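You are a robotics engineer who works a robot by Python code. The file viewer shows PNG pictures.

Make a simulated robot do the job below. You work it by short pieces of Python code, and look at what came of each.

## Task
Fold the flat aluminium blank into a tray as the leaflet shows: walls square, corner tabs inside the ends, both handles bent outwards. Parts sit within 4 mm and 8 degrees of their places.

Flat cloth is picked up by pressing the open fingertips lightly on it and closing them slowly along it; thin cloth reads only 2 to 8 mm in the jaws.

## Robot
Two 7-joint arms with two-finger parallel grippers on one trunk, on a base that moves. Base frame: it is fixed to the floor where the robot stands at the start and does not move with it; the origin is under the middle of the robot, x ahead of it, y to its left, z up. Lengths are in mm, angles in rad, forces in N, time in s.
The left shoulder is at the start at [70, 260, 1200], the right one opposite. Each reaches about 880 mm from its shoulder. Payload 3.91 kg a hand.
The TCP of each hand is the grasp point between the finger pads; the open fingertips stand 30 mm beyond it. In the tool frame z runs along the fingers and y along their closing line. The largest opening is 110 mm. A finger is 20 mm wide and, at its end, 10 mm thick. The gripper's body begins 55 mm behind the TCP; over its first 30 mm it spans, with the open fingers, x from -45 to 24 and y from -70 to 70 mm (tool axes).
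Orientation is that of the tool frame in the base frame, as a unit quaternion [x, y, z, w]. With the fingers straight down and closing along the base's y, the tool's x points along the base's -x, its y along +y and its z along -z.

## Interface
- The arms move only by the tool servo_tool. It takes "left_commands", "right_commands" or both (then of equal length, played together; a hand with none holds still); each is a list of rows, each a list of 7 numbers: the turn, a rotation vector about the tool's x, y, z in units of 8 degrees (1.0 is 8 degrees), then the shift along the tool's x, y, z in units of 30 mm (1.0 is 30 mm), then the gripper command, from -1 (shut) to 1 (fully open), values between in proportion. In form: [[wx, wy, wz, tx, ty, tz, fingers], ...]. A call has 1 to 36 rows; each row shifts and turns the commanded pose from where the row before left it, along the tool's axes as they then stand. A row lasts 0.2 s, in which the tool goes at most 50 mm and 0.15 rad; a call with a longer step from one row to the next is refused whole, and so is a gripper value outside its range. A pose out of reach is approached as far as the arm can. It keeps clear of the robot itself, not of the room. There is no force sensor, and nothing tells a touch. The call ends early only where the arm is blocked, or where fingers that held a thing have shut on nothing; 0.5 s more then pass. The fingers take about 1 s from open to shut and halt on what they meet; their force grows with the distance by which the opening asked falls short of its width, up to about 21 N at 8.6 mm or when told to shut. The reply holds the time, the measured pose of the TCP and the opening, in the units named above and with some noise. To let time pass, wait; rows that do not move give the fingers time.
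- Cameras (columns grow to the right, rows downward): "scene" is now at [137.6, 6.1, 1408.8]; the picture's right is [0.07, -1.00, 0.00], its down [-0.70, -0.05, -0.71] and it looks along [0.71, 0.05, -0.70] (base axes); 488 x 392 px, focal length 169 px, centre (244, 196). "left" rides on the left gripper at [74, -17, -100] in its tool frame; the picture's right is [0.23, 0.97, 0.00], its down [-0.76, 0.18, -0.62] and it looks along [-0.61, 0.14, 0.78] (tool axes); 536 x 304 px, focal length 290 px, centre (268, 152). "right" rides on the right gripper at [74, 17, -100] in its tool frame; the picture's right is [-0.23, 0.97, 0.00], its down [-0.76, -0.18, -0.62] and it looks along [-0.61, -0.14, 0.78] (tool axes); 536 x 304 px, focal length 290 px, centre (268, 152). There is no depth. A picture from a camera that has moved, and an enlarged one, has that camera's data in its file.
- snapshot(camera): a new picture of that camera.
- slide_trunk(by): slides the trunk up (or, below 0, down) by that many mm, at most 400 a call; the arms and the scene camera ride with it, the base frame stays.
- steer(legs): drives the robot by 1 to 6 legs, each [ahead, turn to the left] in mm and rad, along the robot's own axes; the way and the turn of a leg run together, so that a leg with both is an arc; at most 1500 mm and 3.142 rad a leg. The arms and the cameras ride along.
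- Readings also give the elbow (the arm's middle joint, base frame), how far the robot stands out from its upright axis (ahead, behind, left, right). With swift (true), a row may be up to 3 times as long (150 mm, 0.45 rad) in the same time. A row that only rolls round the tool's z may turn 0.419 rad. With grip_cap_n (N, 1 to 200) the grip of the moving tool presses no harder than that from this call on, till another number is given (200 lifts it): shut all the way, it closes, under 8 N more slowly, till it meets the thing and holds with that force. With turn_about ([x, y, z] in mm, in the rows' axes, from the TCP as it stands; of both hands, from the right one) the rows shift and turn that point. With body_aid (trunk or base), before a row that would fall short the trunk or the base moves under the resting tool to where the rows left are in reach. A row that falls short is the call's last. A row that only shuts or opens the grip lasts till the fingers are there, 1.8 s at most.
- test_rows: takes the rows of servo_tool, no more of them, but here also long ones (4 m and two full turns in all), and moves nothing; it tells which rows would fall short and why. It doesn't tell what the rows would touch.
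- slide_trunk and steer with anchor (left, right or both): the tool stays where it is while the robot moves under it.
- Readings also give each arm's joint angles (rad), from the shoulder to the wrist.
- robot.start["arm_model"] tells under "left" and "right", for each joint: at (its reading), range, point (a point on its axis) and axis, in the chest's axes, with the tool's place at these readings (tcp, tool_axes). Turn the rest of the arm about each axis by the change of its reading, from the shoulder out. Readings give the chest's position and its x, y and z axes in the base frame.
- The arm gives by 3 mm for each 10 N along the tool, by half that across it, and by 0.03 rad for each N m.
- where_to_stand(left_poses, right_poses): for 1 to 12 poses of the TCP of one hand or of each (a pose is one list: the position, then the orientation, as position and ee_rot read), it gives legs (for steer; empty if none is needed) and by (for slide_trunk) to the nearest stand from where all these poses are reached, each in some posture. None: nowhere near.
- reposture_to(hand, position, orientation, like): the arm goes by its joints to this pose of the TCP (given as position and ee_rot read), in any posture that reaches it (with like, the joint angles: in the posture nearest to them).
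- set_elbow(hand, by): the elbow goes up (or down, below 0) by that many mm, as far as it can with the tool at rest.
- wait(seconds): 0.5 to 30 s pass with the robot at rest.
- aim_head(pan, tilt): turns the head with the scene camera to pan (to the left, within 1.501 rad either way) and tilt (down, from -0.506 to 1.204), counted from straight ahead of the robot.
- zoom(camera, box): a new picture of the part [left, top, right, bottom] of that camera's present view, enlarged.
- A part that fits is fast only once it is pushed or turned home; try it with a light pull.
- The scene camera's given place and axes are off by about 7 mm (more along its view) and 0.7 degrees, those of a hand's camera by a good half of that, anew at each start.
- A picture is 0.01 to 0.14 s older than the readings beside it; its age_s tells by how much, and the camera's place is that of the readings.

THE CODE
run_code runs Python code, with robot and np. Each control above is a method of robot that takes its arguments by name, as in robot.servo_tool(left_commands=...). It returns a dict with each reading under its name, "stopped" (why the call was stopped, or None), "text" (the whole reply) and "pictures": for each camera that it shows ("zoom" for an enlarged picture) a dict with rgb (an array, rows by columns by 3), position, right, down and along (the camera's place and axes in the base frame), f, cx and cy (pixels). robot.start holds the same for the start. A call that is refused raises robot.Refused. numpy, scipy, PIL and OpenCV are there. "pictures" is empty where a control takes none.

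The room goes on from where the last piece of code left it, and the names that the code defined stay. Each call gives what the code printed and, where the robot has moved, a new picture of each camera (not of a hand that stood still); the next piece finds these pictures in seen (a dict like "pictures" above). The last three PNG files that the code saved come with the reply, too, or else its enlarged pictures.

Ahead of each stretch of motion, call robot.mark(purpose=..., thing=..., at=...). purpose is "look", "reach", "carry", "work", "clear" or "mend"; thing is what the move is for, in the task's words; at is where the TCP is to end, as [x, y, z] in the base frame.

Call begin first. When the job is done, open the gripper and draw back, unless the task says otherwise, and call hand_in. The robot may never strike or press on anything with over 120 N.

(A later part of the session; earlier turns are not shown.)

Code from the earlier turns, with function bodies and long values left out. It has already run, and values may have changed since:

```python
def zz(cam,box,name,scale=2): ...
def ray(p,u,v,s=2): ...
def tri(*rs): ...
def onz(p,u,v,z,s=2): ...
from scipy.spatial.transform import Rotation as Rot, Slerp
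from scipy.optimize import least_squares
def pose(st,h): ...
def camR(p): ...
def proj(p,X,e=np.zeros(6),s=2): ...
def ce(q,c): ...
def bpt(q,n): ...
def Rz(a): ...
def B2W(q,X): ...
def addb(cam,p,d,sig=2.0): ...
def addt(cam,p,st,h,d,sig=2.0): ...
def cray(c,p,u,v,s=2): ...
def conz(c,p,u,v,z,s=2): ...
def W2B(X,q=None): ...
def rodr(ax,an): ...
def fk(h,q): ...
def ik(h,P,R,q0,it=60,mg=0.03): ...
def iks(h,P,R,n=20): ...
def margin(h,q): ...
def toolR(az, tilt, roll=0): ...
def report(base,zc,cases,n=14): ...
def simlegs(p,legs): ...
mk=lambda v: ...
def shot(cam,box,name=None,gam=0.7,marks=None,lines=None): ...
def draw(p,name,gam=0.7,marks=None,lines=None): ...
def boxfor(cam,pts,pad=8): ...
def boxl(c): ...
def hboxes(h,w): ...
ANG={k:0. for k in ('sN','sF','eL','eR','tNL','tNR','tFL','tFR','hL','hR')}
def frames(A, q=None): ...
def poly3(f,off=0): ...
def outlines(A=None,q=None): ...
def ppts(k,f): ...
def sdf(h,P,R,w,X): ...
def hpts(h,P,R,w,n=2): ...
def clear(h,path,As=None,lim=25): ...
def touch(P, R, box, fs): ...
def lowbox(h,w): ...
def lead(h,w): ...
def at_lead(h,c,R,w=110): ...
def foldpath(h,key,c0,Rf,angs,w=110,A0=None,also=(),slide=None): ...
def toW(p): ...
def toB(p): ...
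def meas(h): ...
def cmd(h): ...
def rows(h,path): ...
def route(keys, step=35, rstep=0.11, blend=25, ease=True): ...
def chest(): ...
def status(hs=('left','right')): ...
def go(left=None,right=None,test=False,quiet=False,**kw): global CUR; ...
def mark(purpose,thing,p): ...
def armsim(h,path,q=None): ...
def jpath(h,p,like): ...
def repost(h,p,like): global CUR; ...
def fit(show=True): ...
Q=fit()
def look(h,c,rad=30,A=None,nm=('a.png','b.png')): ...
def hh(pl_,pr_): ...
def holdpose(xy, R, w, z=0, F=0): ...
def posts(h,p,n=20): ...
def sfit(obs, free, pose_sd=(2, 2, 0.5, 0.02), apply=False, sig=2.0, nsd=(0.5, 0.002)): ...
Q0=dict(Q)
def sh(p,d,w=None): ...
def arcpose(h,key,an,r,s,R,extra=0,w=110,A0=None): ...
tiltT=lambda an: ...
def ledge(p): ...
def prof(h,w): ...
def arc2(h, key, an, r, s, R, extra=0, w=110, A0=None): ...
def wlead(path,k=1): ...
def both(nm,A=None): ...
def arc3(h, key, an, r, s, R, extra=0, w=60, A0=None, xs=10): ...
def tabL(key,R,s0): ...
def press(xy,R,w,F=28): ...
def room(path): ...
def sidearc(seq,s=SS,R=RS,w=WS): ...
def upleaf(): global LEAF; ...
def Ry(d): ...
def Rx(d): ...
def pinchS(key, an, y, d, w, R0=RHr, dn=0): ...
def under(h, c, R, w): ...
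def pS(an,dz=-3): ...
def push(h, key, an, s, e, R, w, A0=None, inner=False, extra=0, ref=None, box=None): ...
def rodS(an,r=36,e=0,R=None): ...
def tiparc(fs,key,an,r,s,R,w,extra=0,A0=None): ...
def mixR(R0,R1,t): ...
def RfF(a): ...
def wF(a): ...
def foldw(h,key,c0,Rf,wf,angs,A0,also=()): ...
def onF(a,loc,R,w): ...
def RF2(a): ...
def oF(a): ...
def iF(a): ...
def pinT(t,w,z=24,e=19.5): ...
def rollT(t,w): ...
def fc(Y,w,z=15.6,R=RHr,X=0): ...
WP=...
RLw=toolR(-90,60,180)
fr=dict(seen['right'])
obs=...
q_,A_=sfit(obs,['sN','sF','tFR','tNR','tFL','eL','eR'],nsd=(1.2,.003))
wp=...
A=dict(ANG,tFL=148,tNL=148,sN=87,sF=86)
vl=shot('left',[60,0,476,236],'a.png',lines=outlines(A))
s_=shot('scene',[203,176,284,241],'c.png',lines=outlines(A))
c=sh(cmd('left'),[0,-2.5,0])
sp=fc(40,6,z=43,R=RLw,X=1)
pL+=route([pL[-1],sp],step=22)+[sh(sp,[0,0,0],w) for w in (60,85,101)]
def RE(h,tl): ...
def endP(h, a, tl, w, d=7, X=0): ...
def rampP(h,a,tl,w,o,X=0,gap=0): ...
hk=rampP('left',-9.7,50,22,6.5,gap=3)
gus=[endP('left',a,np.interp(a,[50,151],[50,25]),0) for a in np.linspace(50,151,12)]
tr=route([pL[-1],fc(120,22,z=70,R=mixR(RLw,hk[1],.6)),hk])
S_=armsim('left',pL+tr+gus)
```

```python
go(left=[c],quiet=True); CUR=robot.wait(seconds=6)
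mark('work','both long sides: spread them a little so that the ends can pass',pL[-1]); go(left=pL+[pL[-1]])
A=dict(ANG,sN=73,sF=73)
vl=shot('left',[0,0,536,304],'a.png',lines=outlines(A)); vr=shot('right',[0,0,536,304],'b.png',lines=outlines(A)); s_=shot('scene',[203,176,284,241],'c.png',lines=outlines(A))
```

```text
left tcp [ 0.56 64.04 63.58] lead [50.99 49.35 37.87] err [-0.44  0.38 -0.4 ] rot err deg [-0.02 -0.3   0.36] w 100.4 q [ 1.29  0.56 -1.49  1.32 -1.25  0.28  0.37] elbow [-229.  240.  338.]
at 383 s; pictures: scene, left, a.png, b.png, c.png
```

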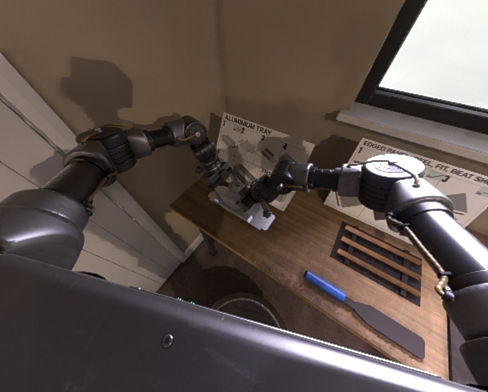

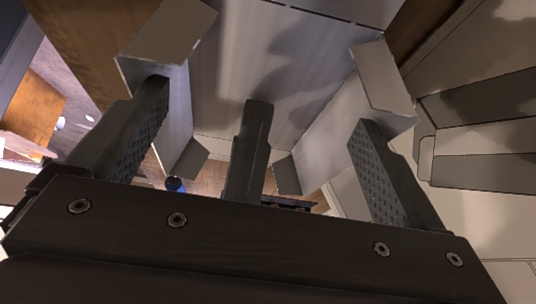

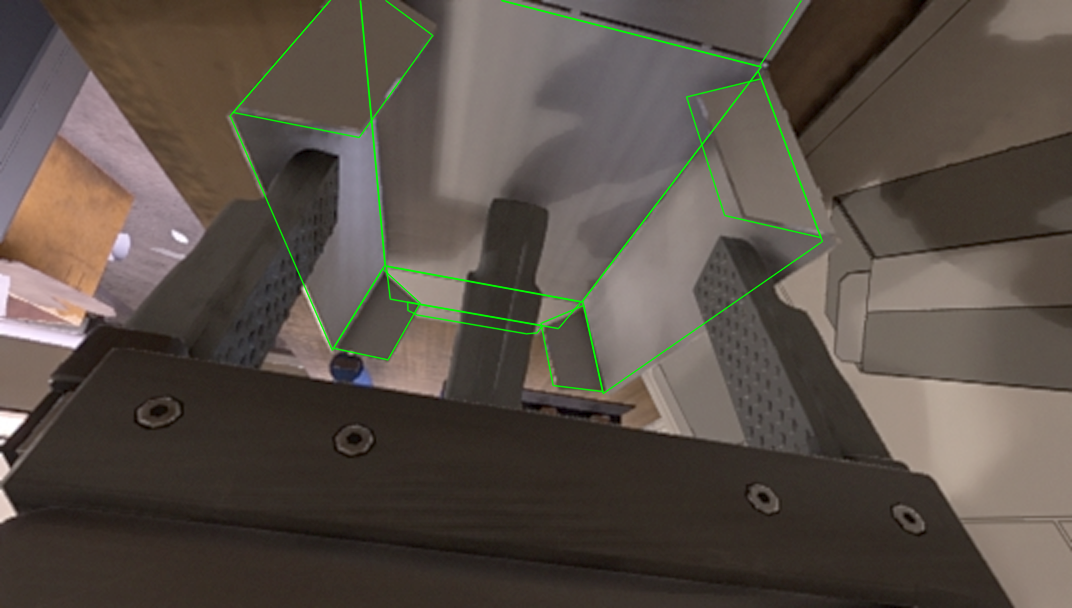

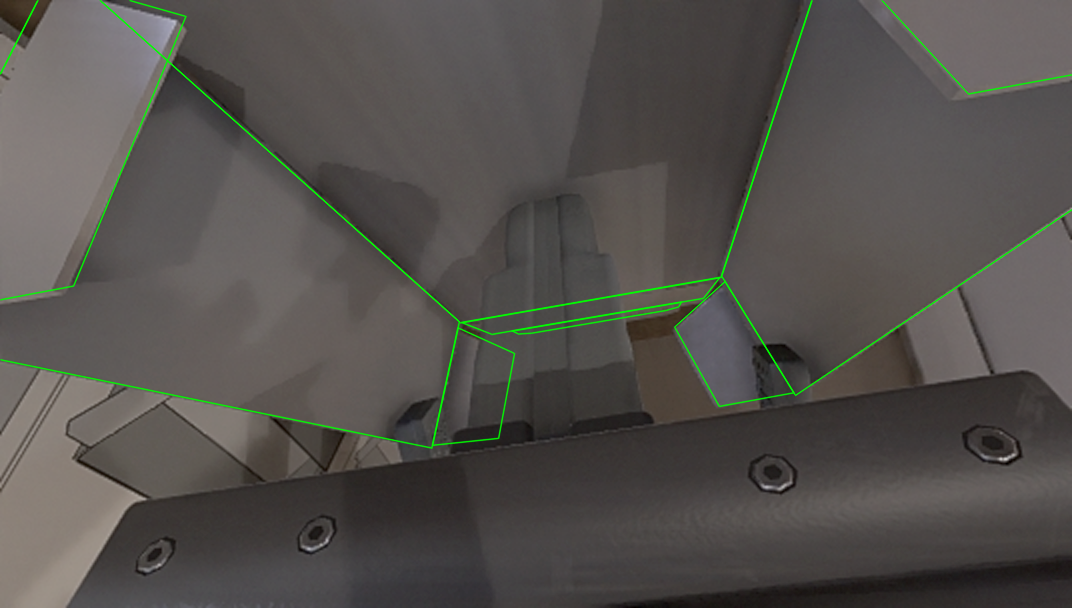

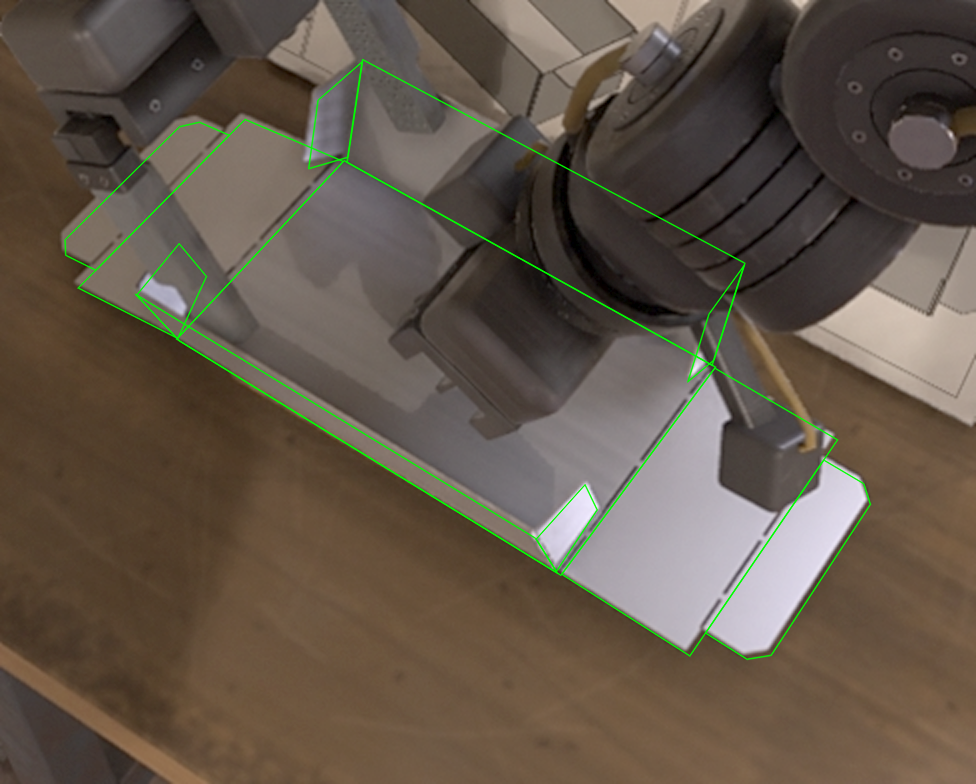

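```python
ANG.update(sN=76,sF=75,tFL=78,tNL=85)
c=cmd('left'); hk=rampP('left',-9.7,50,28,6.5,gap=0); pre=sh(hk,[0,9,4])
pL=[sh(c,[0,0,1],80),sh(c,[0,1,4],55)]
pL+=route([pL[-1],(c[0]+[0,12,18],mixR(RLw,hk[1],.15),28),(np.array([0,150,50.]),mixR(RLw,hk[1],.75),28),pre],step=32,rstep=.15,blend=10)
pp=[c]+pL; mx=max(np.degrees(np.linalg.norm(Rot.from_matrix(a[1].T@b[1]).as_rotvec())) for a,b in zip(pp[:-1],pp[1:]))
def minclr(h,path,As=None): return float(clear(h,path,As,lim=999).split()[1].split('(')[0])
print(len(pL),mx,clear('left',pL[1:])); room(pL)
if minclr('left',pL[1:])>3:
    mark('reach','left end of the blank: handle edge',pre); go(left=pL)
    vl=shot('left',[100,0,436,190],'a.png',lines=outlines(ANG)); vr=shot('right',[180,120,420,256],'b.png',lines=outlines(ANG)); s_=shot('scene',[193,170,274,235],'c.png',lines=outlines(ANG))
```

```text
17 7.694758166250384 hL 4.1(tp@14), table 6.5(@15), tNL 12.1(tm@6), tFL 12.3(tp@6), eL 14.0(tm@15), sF 21.6(tp@0), sN 22.9(tm@0)
max Y elbow,wrist [238.55 273.16] knob centre dist 250 last q [ 1.3   0.32 -2.02  0.41 -1.29  1.05  1.3 ] [-178.  172.  322.]
left tcp [ -0.58 169.59  17.38] lead [ -0.54 160.6  -14.22] err [-0.58 -0.36 -0.53] rot err deg [ 0.05 -0.15 -0.29] w 26.8 q [ 1.33  0.4  -1.98  0.59 -1.18  0.97  1.44] elbow [-189.  200.  332.]
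at 387 s; pictures: scene, left, a.png, b.png, c.png
```

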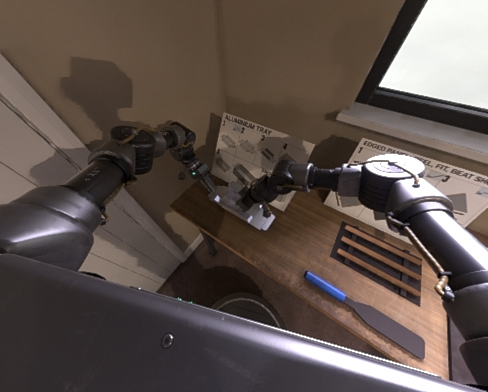

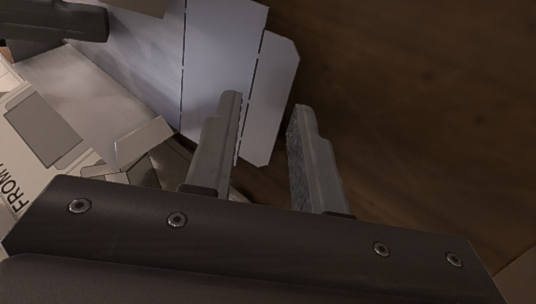

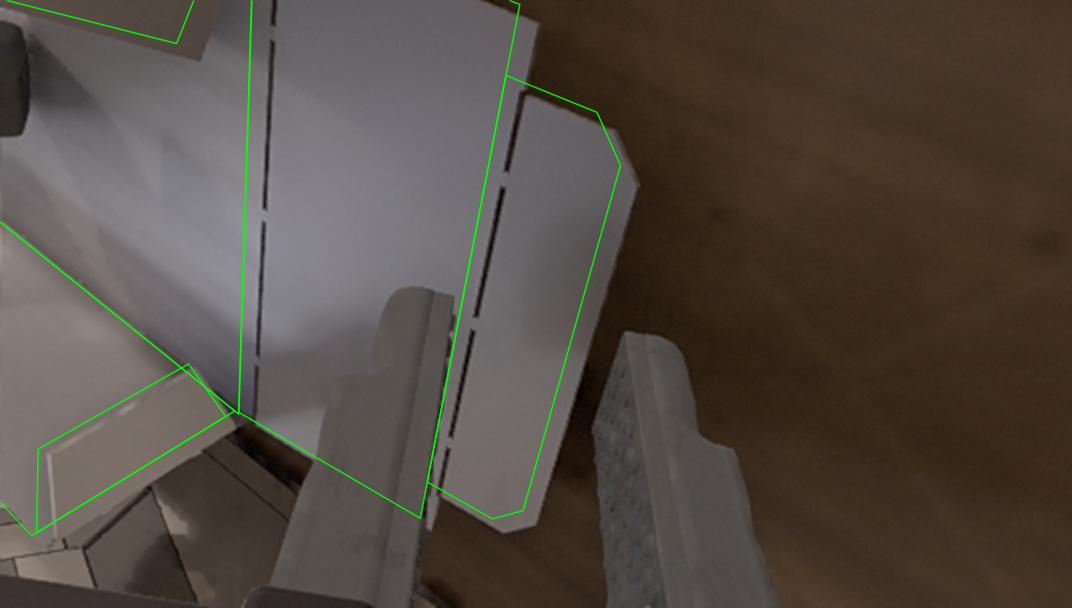

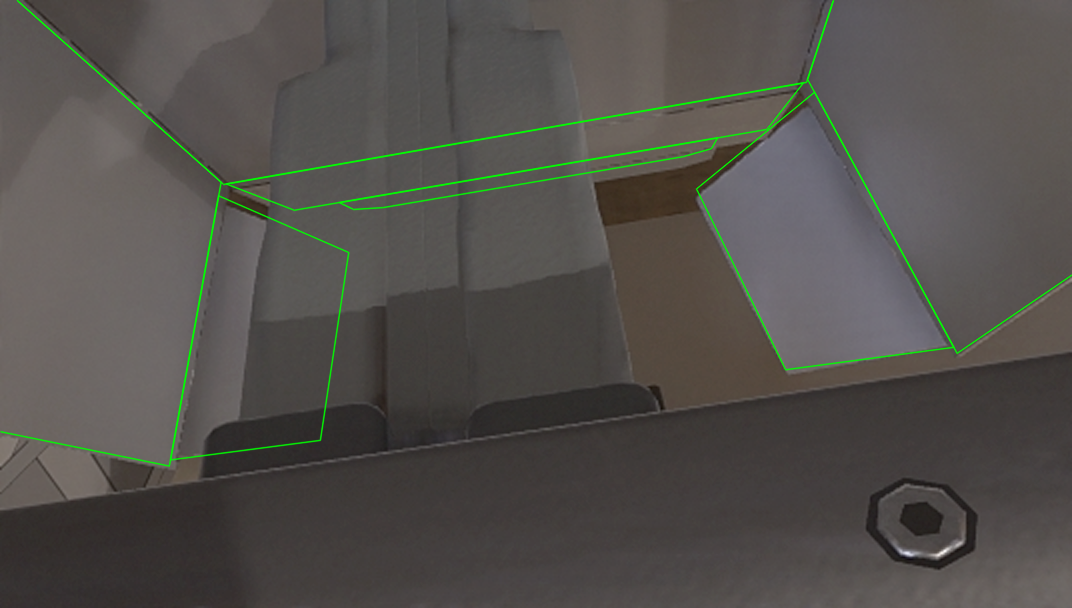

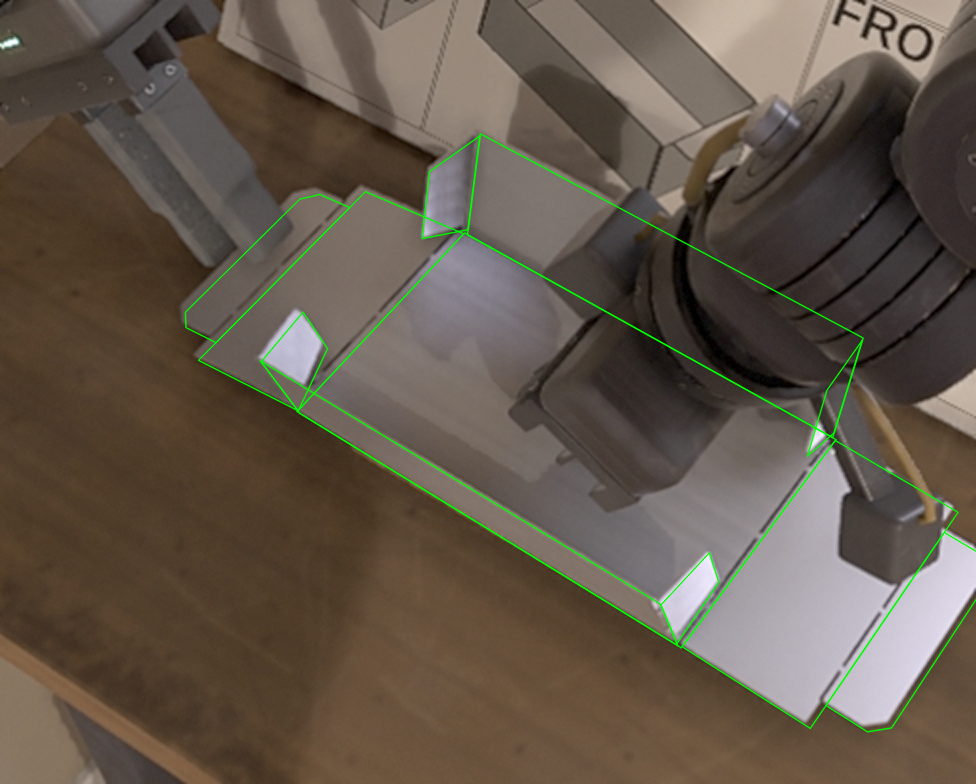

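```python
def relfit(h,pic,obs,free=()):
    # offset of the blank (B frame) relative to the hand's commanded pose, from one hand picture
    def res(z):
        A=dict(ANG)
        for i,k in enumerate(free): A[k]+=z[4+i]
        F=frames(A); out=[z[:3]/5,[z[3]/.01],z[4:]/15]
        for k,vi,uv in obs:
            U=proj(pic,B2W(Q,(poly3(F[k])-c0)@Rz(z[3]).T+c0+z[:3]),ce(Q,h))
            if isinstance(vi,tuple):
                d=U[vi[1]]-U[vi[0]]; d/=np.linalg.norm(d); e=np.array(uv)-U[vi[0]]; out.append([(d[0]*e[1]-d[1]*e[0])/2])
            else: out.append((U[vi]-uv)/2)
        return np.concatenate(out)
    c0=np.array([0,84. if h=='left' else -84,0]); o=least_squares(res,np.zeros(4+len(free))); C=np.sqrt(np.diag(np.linalg.inv(o.jac.T@o.jac)))
    c=cmd(h); dcam=W2B(pic['position'])-(c[0]+c[1]@[74,17 if h=='right' else -17,-100])
    print('blank shift',o.x[:3].round(1),'±',C[:3].round(1),'yaw %.2f'%np.degrees(o.x[3]),'cam reading - cmd',dcam.round(1),{k:'%.1f±%.1f'%(ANG[k]+o.x[4+i],C[4+i]) for i,k in enumerate(free)},'res',o.fun[len(o.x):].round(1))
    return o.x[:3],dcam
d,dc=relfit('left',vl,[('eL',3,(539,23)),('eL',2,(431,531)),('hL',4,(639,185)),('hL',5,(615,130)),('hL',3,(535,526)),('hL',2,(505,533)),('fl',2,(254,423)),('fl',(2,3),(273,34)),('tNL',2,(200,60)),('tFL',3,(200,373)),('tFL',2,(49,455))],('eL','sN','sF','tFL'))
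m=meas('left'); cp=W2B(vl['position']); P_=cp-m[1]@[74,-17,-100]
tips=np.array([[x,y,30] for x in (-10,10) for y in (-m[2]/2,m[2]/2)])@m[1].T+P_
print(proj(vl,B2W(Q,tips),ce(Q,'left')).round())
```

```text
blank shift [-4.4  4.4 -7.6] ± [0.3 0.3 0.4] yaw -2.53 cam reading - cmd [ 0.5  0.6 -3.4] {'eL': '0.5±0.3', 'sN': '108.7±0.6', 'sF': '60.2±0.7', 'tFL': '89.6±1.4'} res [  8.1  -8.8  -2.2  -5.2   0.4  -1.7   3.   -3.1  -6.6   0.9  -6.2  -0.6   9.6 -15.1 -17.  -27.5  33.1  -2.8  -9.4   7.9   3.4]
[[439. 388.]
 [587. 417.]
 [459. 287.]
 [618. 320.]]
at 387 s; pictures: none, as the robot has not moved
```

```python
d,dc=relfit('left',vl,[('eL',3,(539,23)),('eL',2,(431,531)),('hL',4,(639,185)),('hL',5,(615,130)),('hL',3,(535,526)),('hL',2,(505,533)),('fl',2,(254,423)),('fl',(2,3),(273,34)),('tNL',3,(200,60)),('tFL',3,(200,373)),('tFL',2,(49,455))],('eL','sN','sF','tFL','tNL'))
c=cmd('left')
for i in range(5):
    p=robot.snapshot(camera='left')['pictures']['left']; print((W2B(p['position'])-(c[0]+c[1]@[74,-17,-100])).round(1))
```

```text
blank shift [ 1.1  3.5 -1.5] ± [0.3 0.3 0.4] yaw -0.19 cam reading - cmd [ 0.5  0.6 -3.4] {'eL': '-8.4±0.4', 'sN': '77.6±4.2', 'sF': '74.6±0.7', 'tFL': '82.1±1.2', 'tNL': '85.7±6.0'} res [ 0.2 -0.3  0.7  0.  -0.4 -0.2  0.2  0.6  0.2  0.1 -0.2  0.3 -0.4  0.2  0.9  0.  -0.  -0.3 -1.4  1.   0.6]
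[ 0.5  0.6 -3.4]
[ 0.5  0.6 -3.4]
[ 0.5  0.6 -3.4]
[ 0.5  0.6 -3.4]
[ 0.5  0.6 -3.4]
at 387 s; pictures: none, as the robot has not moved
```

```python
dL=np.array([.5,2.5,1.]); ANG['eL']=-9
a1=np.linspace(-9,50,10)
ph1=[sh(rampP('left',-9,50,28,6.5,gap=2),dL)]+[sh(rampP('left',a,50,np.interp(a,[20,50],[28,14]),np.interp(a,[-9,18,50],[6.5,8.5,15.5])),dL) for a in a1]
print(clear('left',ph1,[ANG]+[dict(ANG,eL=a) for a in a1]))
mark('work','left end of the blank: fold it up',ph1[-1]); go(left=ph1)
A=dict(ANG,eL=49)
vl=shot('left',[100,0,436,190],'a.png',lines=outlines(A)); s_=shot('scene',[193,170,274,235],'c.png',lines=outlines(A))
```

```text
hL 1.8(tp@4), table 3.1(@0), eL 9.0(tp@10)
left tcp [ -0.47 140.31  71.88] lead [ -0.4  127.17  43.82] err [-0.97  2.26  0.31] rot err deg [ 0.42 -0.15 -0.04] w 15.5 q [ 1.37  0.56 -1.69  0.97 -1.25  0.68  1.63] elbow [-224.  245.  357.]
at 390 s; pictures: scene, left, a.png, c.png
```

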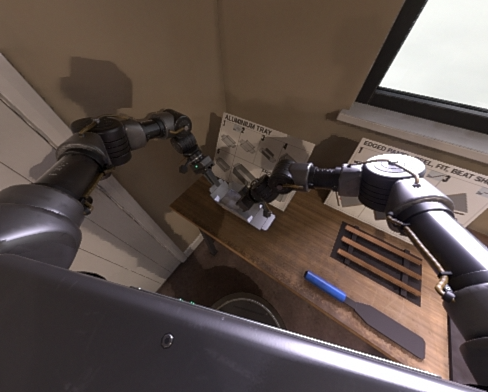

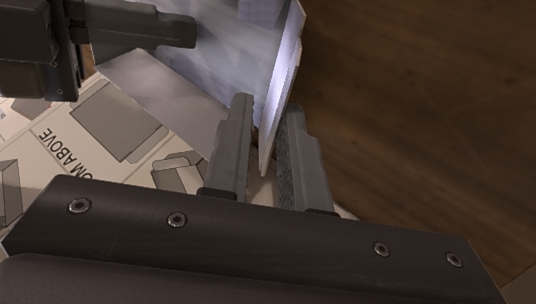

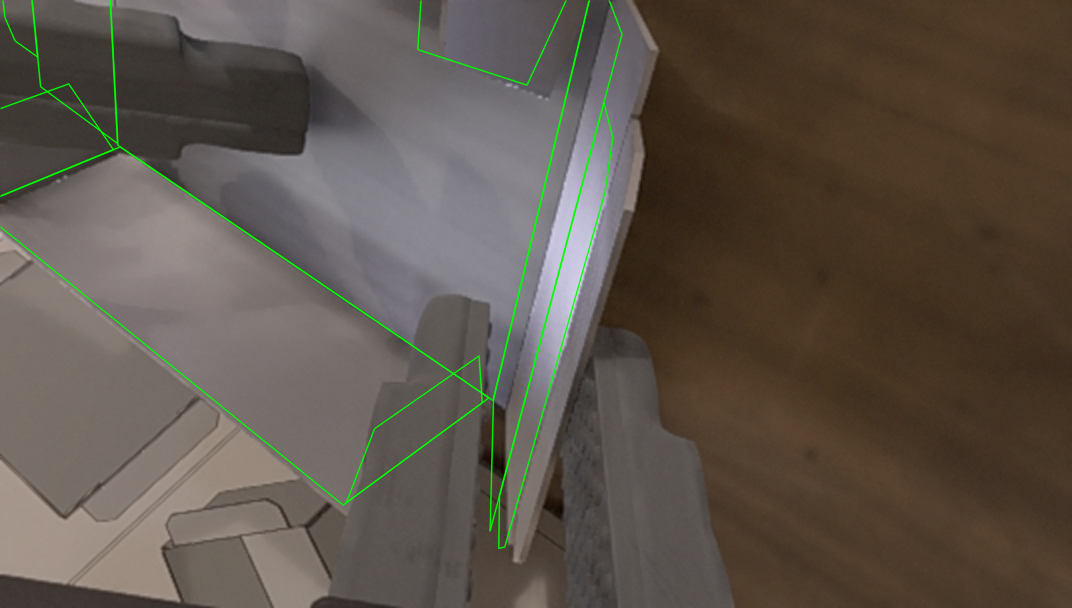

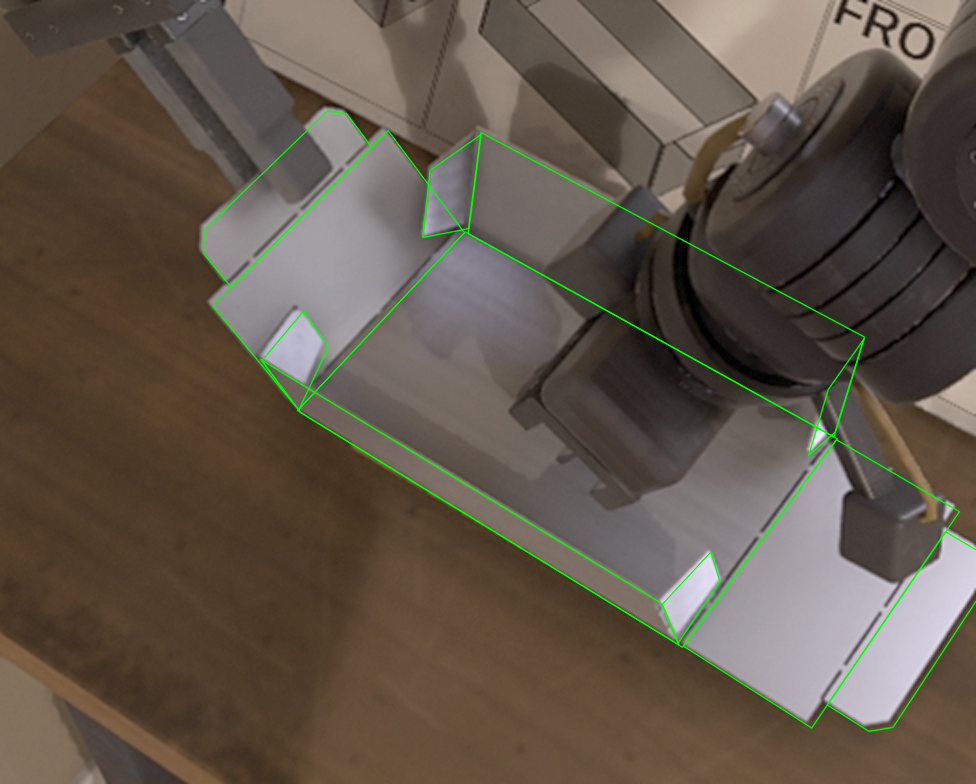

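```python
ANG.update(eL=48,tFL=81)
d,dc=relfit('left',vl,[('eL',3,(655,48)),('hL',4,(629,210)),('hL',5,(639,155)),('hL',3,(521,561)),('fl',2,(507,408)),('tNL',3,(441,52)),('tNL',2,(549,98)),('fl',1,(121,153)),('sF',2,(346,513))],('eL','hL','sN','sF','tNL'))
print(d-dc)
tlE=lambda a: np.interp(a,[50,90,151],[50,50,27])
a2=np.linspace(50,151,19)
gus=[endP('left',a,tlE(a),0,d=6.4) for a in a2]
for a,p in list(zip(a2,gus))[::3]: print(round(a),clear('left',[(p[0],p[1],1.2)],[dict(ANG,eL=a,hL=a-tlE(a),tNL=np.interp(a,[90,150],[90,165]),tFL=np.interp(a,[90,150],[90,165]))]))
```

```text
blank shift [ 1.9  0.8 -4.4] ± [0.3 0.6 0.5] yaw -0.55 cam reading - cmd [-1.2  2.8  0.2] {'eL': '46.9±0.6', 'hL': '-5.0±1.4', 'sN': '77.5±0.5', 'sF': '72.3±1.1', 'tNL': '82.2±1.4'} res [ -1.2   3.5   0.2  -0.8   0.1   0.1   1.1  -6.2  -1.7  -2.9  54.1  23.6 -52.1 -12.9   4.9  -4.    6.1  -1.3]
[ 3.14 -2.01 -4.54]
50 hL 0.6(tm@0), eL 6.4(tp@0)
67 hL 0.6(tp@0), eL 6.4(tp@0)
84 hL 0.6(tp@0), eL 6.4(tp@0)
100 hL 0.6(tp@0), eL 6.4(tp@0)
117 hL 0.6(tp@0), eL 6.4(tp@0)
134 hL 0.6(tm@0), eL 4.3(tp@0)
151 eL -0.3(tp@0), hL 0.6(tm@0), fl 18.1(tp@0)
at 390 s; pictures: none, as the robot has not moved
```

```python
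d,dc=relfit('left',vl,[('eL',3,(655,48)),('hL',4,(629,210)),('hL',5,(639,155)),('hL',3,(521,561)),('fl',2,(507,408)),('tNL',2,(441,52)),('tNL',3,(549,98)),('fl',1,(121,153)),('sF',2,(346,513))],('eL','hL','sN','sF','tNL'))
print(d-dc)
```

```text
blank shift [0.4 3.8 1. ] ± [0.3 0.5 0.5] yaw 0.04 cam reading - cmd [-1.2  2.8  0.2] {'eL': '46.1±0.6', 'hL': '-6.8±1.4', 'sN': '73.8±0.4', 'sF': '77.0±1.0', 'tNL': '78.4±1.3'} res [-0.3  1.  -0.2 -0.6  0.1 -0.8  0.4  1.  -2.9  1.3  0.5  0.4 -0.5 -1.3  0.4 -0.7  2.1 -0.2]
[1.61 0.96 0.8 ]
at 390 s; pictures: none, as the robot has not moved
```

```python
dL=np.array([.5,2.7,.8]); tlE=lambda a: np.interp(a,[50,90,152],[50,50,30])
def gL(a,w=0): return sh(endP('left',a,tlE(a),w,d=6.4),dL)
pth=[gL(50),gL(50)]+[gL(a) for a in (57,64,71,78,85,91,96,101,106,111,115)]
mark('work','left end of the blank: fold it up and past square',gL(152)); go(left=pth)
A=dict(ANG,eL=112,hL=69,tNL=130,tFL=130,sN=72,sF=72)
vl=shot('left',[100,0,436,190],'a.png',lines=outlines(A)); vr=shot('right',[180,120,420,256],'b.png',lines=outlines(A)); s_=shot('scene',[193,170,274,235],'c.png',lines=outlines(A))
```

```text
left tcp [ 0.56 96.75 72.58] lead [ 0.57 75.01 51.91] err [0.06 4.09 1.81] rot err deg [ 0.95 -0.12 -0.09] w 0.7 q [ 1.3   0.56 -1.59  1.03 -1.23  0.71  1.68] elbow [-228.  244.  338.]
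at 393 s; pictures: scene, left, a.png, b.png, c.png
```

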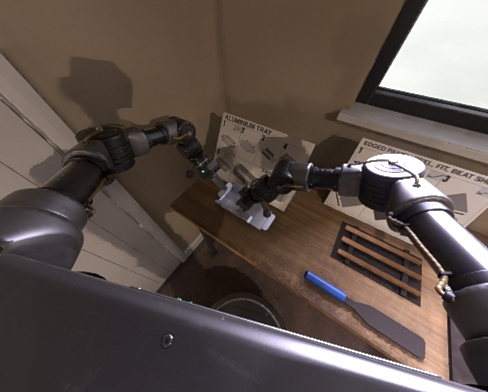

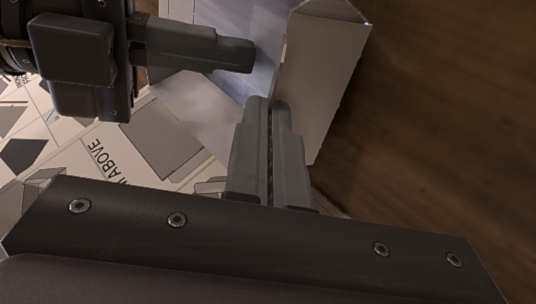

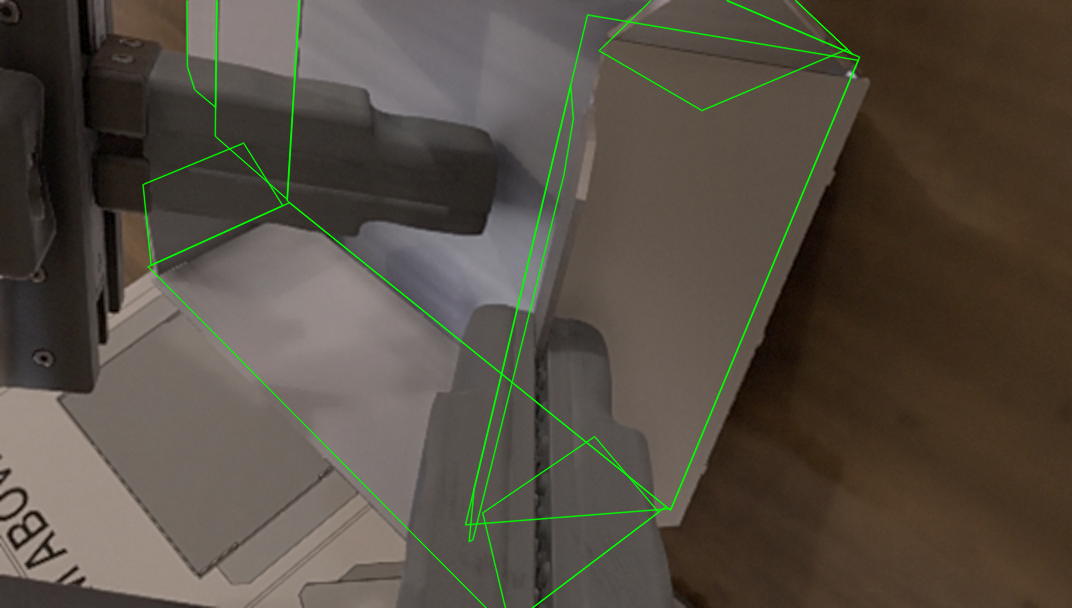

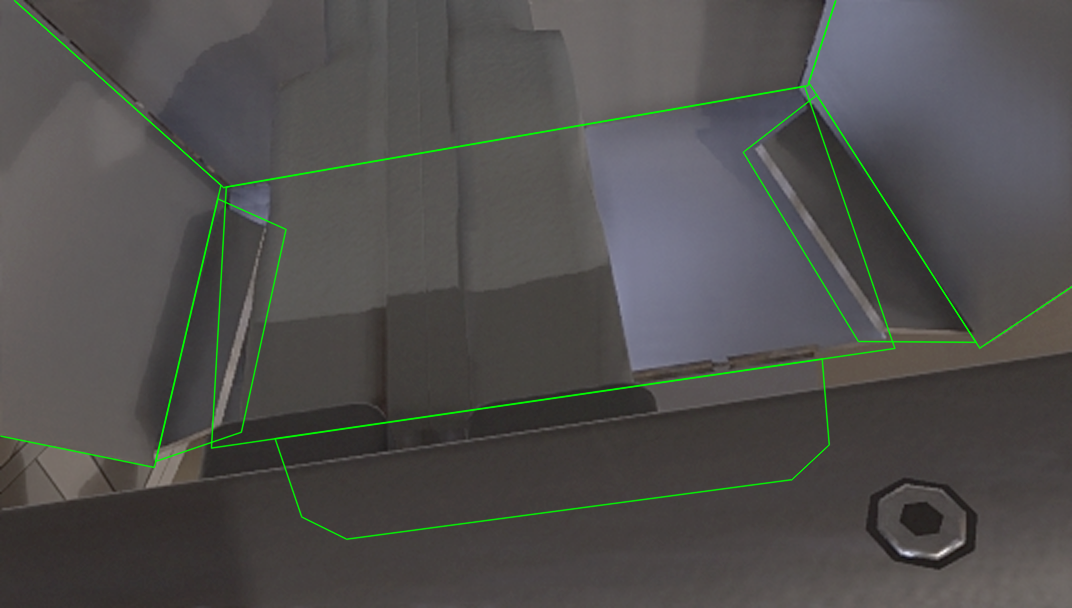

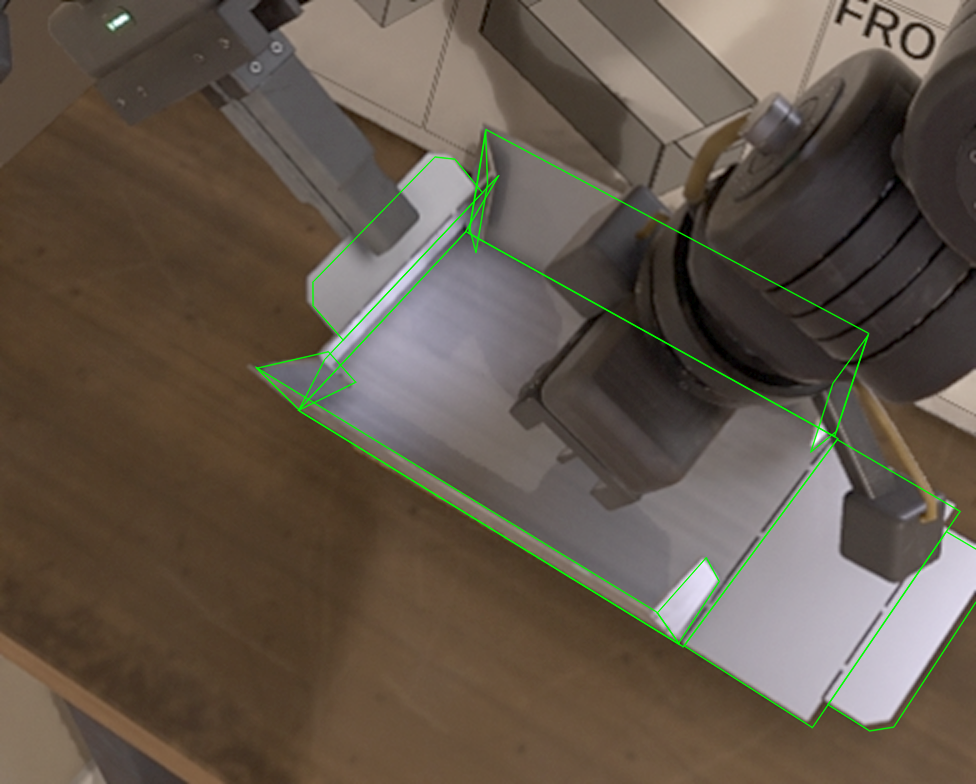

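```python
go(left=[gL(a) for a in (120,125,130,135,140,144,147)])
A=dict(ANG,eL=142,hL=110,tNL=165,tFL=165,sN=71,sF=71)
vl=shot('left',[100,0,436,190],'a.png',lines=outlines(A)); vr=shot('right',[180,100,420,236],'b.png',lines=outlines(A)); s_=shot('scene',[203,170,253,210],'c.png',lines=outlines(A))
```

```text
left tcp [ 0.8  82.28 50.18] lead [ 0.95 56.92 34.16] err [0.3  6.89 3.07] rot err deg [ 0.29 -0.22  0.19] w 0.4 q [ 1.25  0.47 -1.68  0.83 -1.19  0.98  1.57] elbow [-215.  217.  314.]
at 395 s; pictures: scene, left, a.png, b.png, c.png
```

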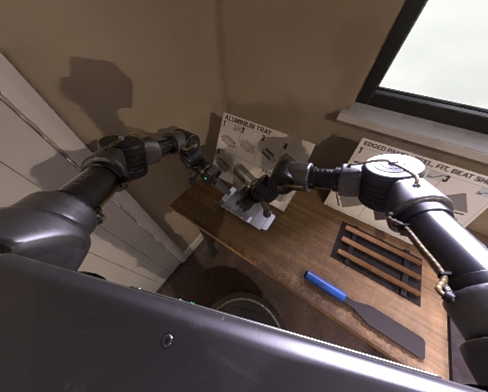

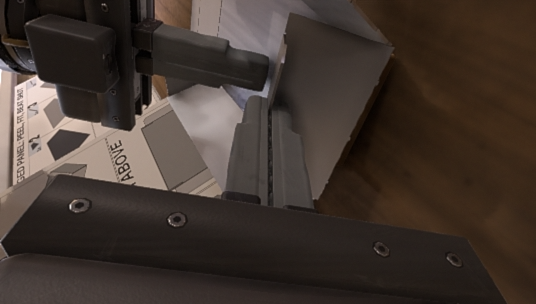

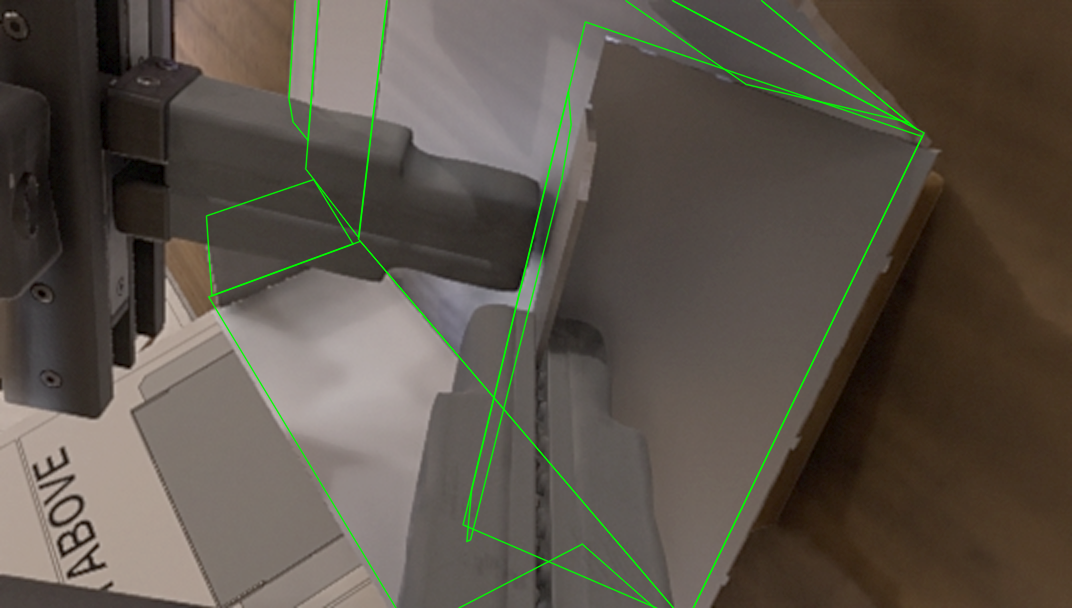

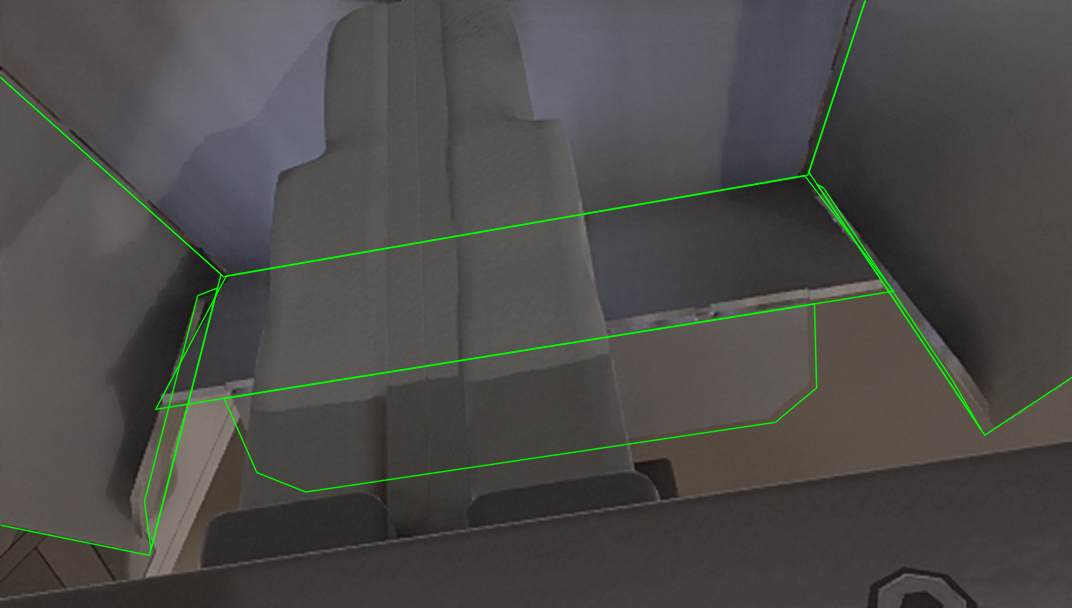

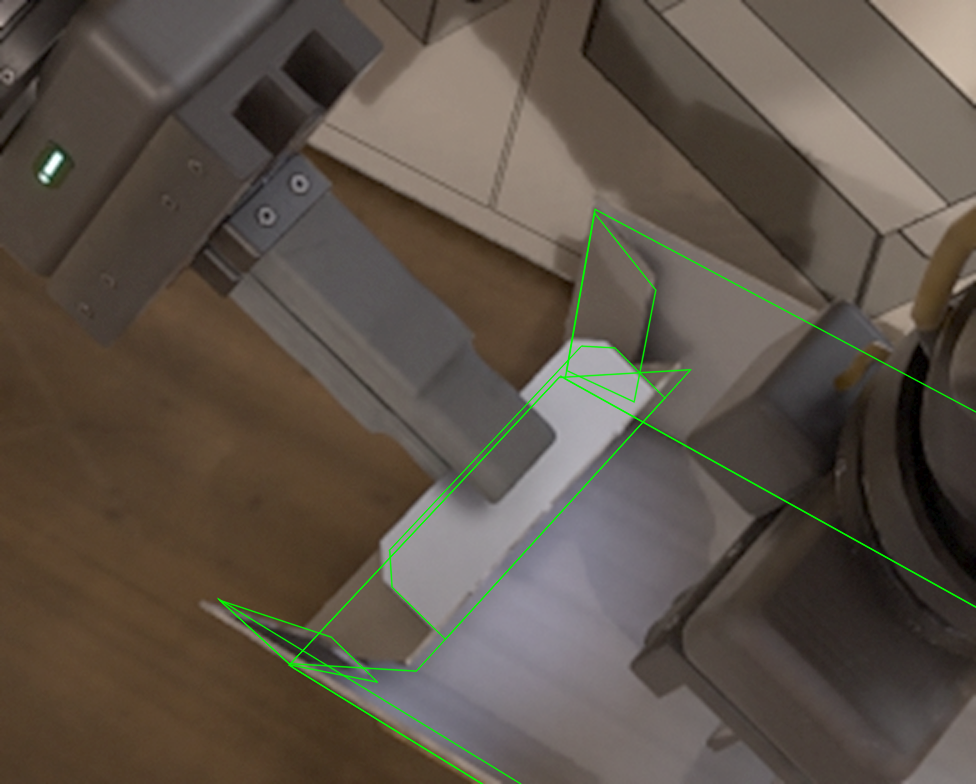

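```python
ANG.update(A); 
obs=[(vr,'eL',2,(160,400)),(vr,'eL',3,(884,285)),(vr,'hL',5,(809,389)),(vr,'hL',4,(772,422)),(vr,'sN',2,(988,427)),(vr,'sF',2,(148,553)),(vr,'fl',(1,2),(100,156)),(vr,'fl',(0,3),(838,60)),(vr,'tFL',2,(134,500)),
(vl,'eL',3,(606,38)),(vl,'eL',0,(940,150)),(vl,'hL',4,(582,200)),(vl,'fl',(2,3),(795,440)),(vl,'sF',3,(215,312)),
(s_,'eL',2,(680,365)),(s_,'eL',3,(408,662)),(s_,'sN',2,(202,603)),(s_,'sF',2,(594,194)),(s_,'hL',4,(381,543)),(s_,'hL',3,(572,340))]
q_,A_=sfit(obs,['sN','sF','eL','hL','tFL'],nsd=(1.2,.003))
def slipang(sw,t=None):
    de=np.radians(90-sw); out=[]
    for t in np.radians([160,165,170,174]):
        X=50.76+9.3*np.sin(de)-24.1*np.sin(t)*np.cos(de); z=9.3*np.cos(de)+24.1*np.sin(t)*np.sin(de); Y=24.1*abs(np.cos(t))+1.44
        out.append((round(X,1),round(180-np.degrees(np.arctan2(z,Y)),1)))
    return out
print(slipang(70))
```

```text
shift [ 0.33  2.96 -0.4 ] yaw deg -0.04 {'sN': '67.9±0.4', 'sF': '68.9±0.4', 'eL': '142.8±0.3', 'hL': '109.8±0.7', 'tFL': '167.5±1.0'} res [ 0.8  2.  -0.   1.8  0.4 -2.  -1.2 -1.3  1.   0.  -1.3 -1.3 -2.3  1.3  0.4 -1.6 -0.9 -0.1  0.6  1.9 -1.3 -2.  -1.   1.2 -0.4  1.1 -0.8 -0.   1.  -0.5 -1.7
 -2.1  2.   0.5 -0.1  0.9 -0.3]
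[(np.float64(46.2), np.float64(154.4)), (np.float64(48.1), np.float64(156.3)), (np.float64(50.0), np.float64(158.0)), (np.float64(51.6), np.float64(159.3))]
at 395 s; pictures: none, as the robot has not moved
```

```python
go(left=[gL(a) for a in (150,153,155.5)])
Qs=dict(Q); A=dict(A_,eL=151,hL=120,tNL=171,tFL=171)
vl=shot('left',[100,0,436,190],'a.png',lines=outlines(A,q_)); vr=shot('right',[180,100,420,236],'b.png',lines=outlines(A,q_)); s_=shot('scene',[203,170,253,210],'c.png',lines=outlines(A,q_))
```

```text
left tcp [-0.65 76.48 42.68] lead [-0.42 50.68 27.37] err [-1.15  4.19  3.07] rot err deg [ 0.31 -0.19  0.39] w 0.4 q [ 1.24  0.45 -1.71  0.79 -1.17  1.03  1.55] elbow [-206.  213.  308.]
at 396 s; pictures: scene, left, a.png, b.png, c.png
```

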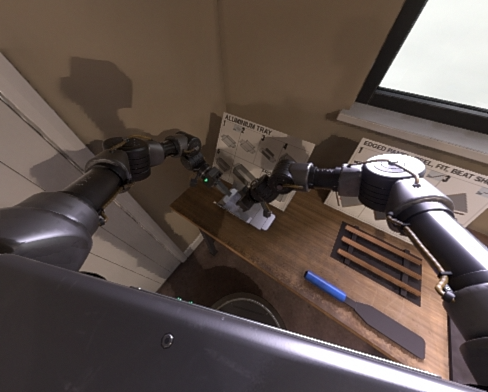

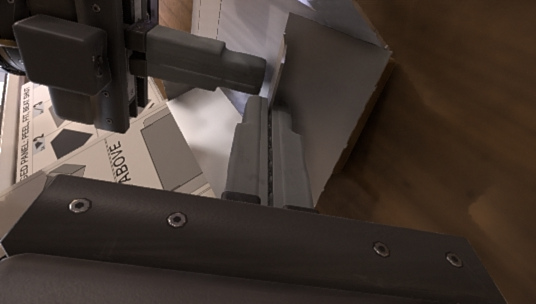

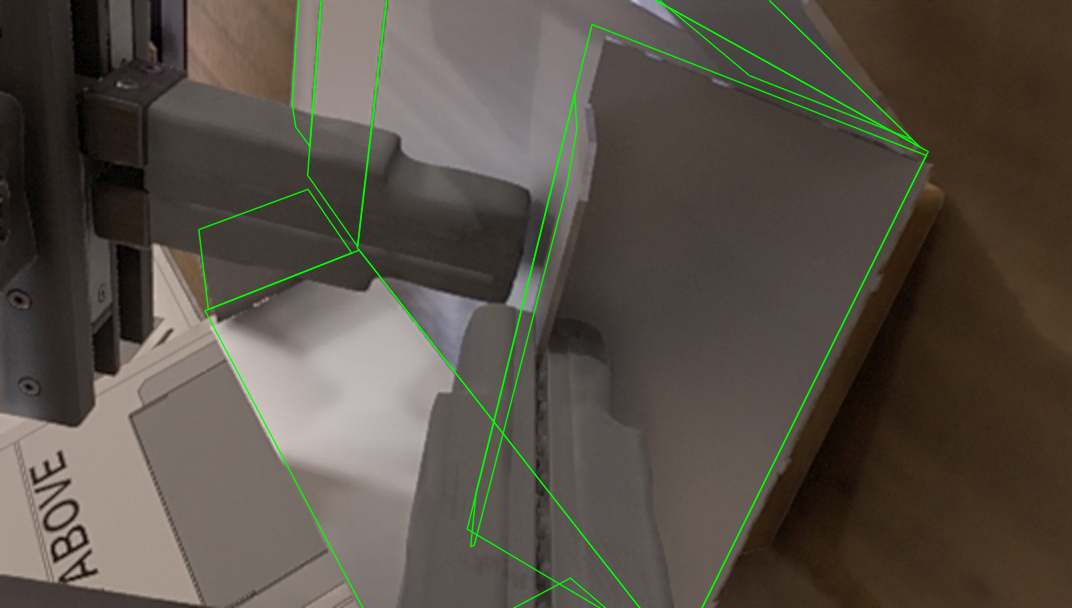

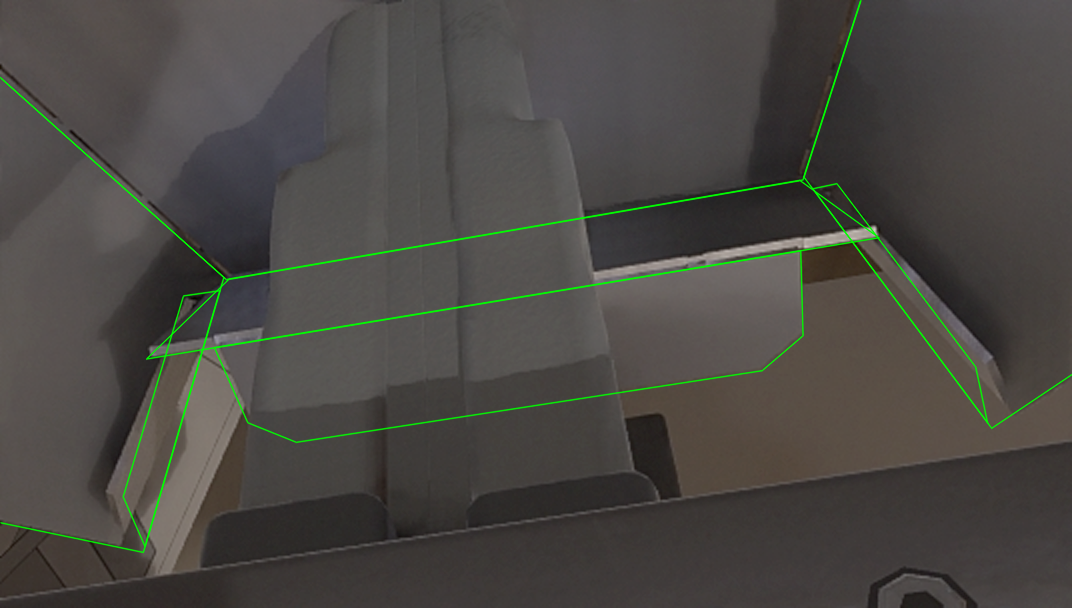

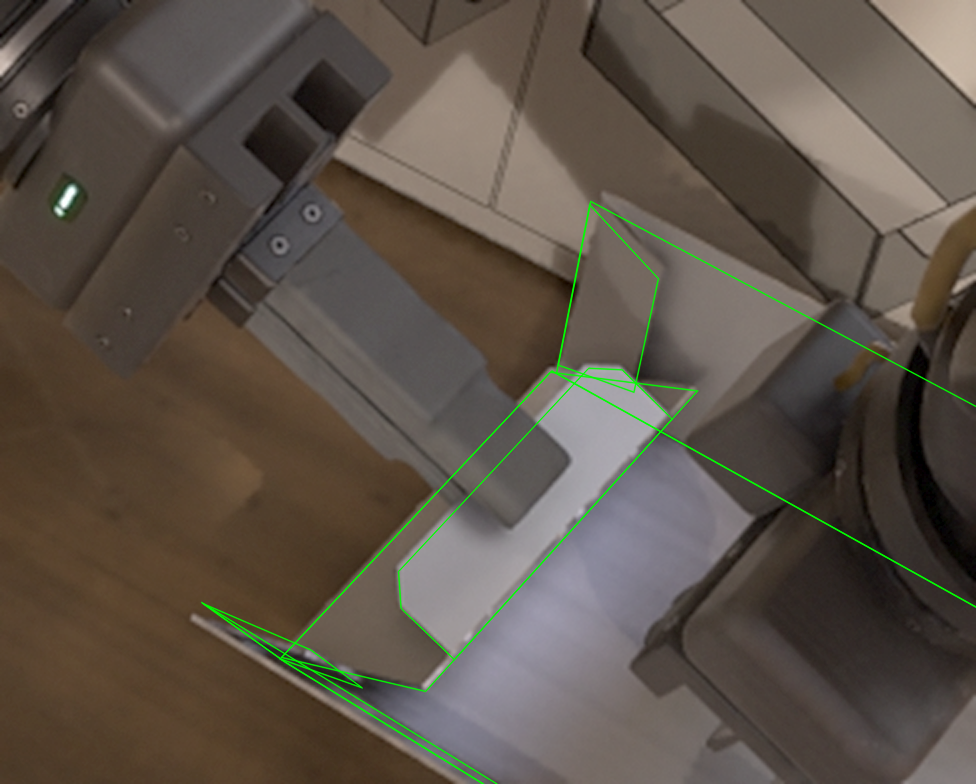

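```python
def gL2(a,w=0,d=6.4):
    p=sh(endP('left',a,np.interp(a,[90,152],[33,30]),0,d=d),dL); return (p[0],p[1],w)
back=[gL2(a) for a in (151,146,140,134,128,122,116,110,105)]+[gL2(100,24),gL2(95,24),gL2(92,24,9),gL2(91,24,13)]
go(left=back,test=True)
CUR=robot.wait(seconds=12.5)
mark('clear','left end of the blank: let it spring back',back[-1]); go(left=back)
Q.update(q_);Q['cz']=Q0['cz']-.3;upleaf()
ANG.update(eL=92,hL=70,tNL=100,tFL=100,sN=76,sF=75)
vl=shot('left',[100,0,436,190],'a.png',lines=outlines(ANG)); vr=shot('right',[180,110,420,246],'b.png',lines=outlines(ANG)); s_=shot('scene',[203,170,253,210],'c.png',lines=outlines(ANG))
```

```text
13 rows: every row is in reach
left tcp [ -0.36 122.61  73.78] lead [ -0.23 104.12  47.26] err [-0.86  0.32 -0.81] rot err deg [ 0.28 -0.15  0.19] w 24.1 q [ 1.35  0.47 -1.88  0.75 -1.2   1.15  1.51] elbow [-207.  221.  342.]
at 411 s; pictures: scene, left, a.png, b.png, c.png
```

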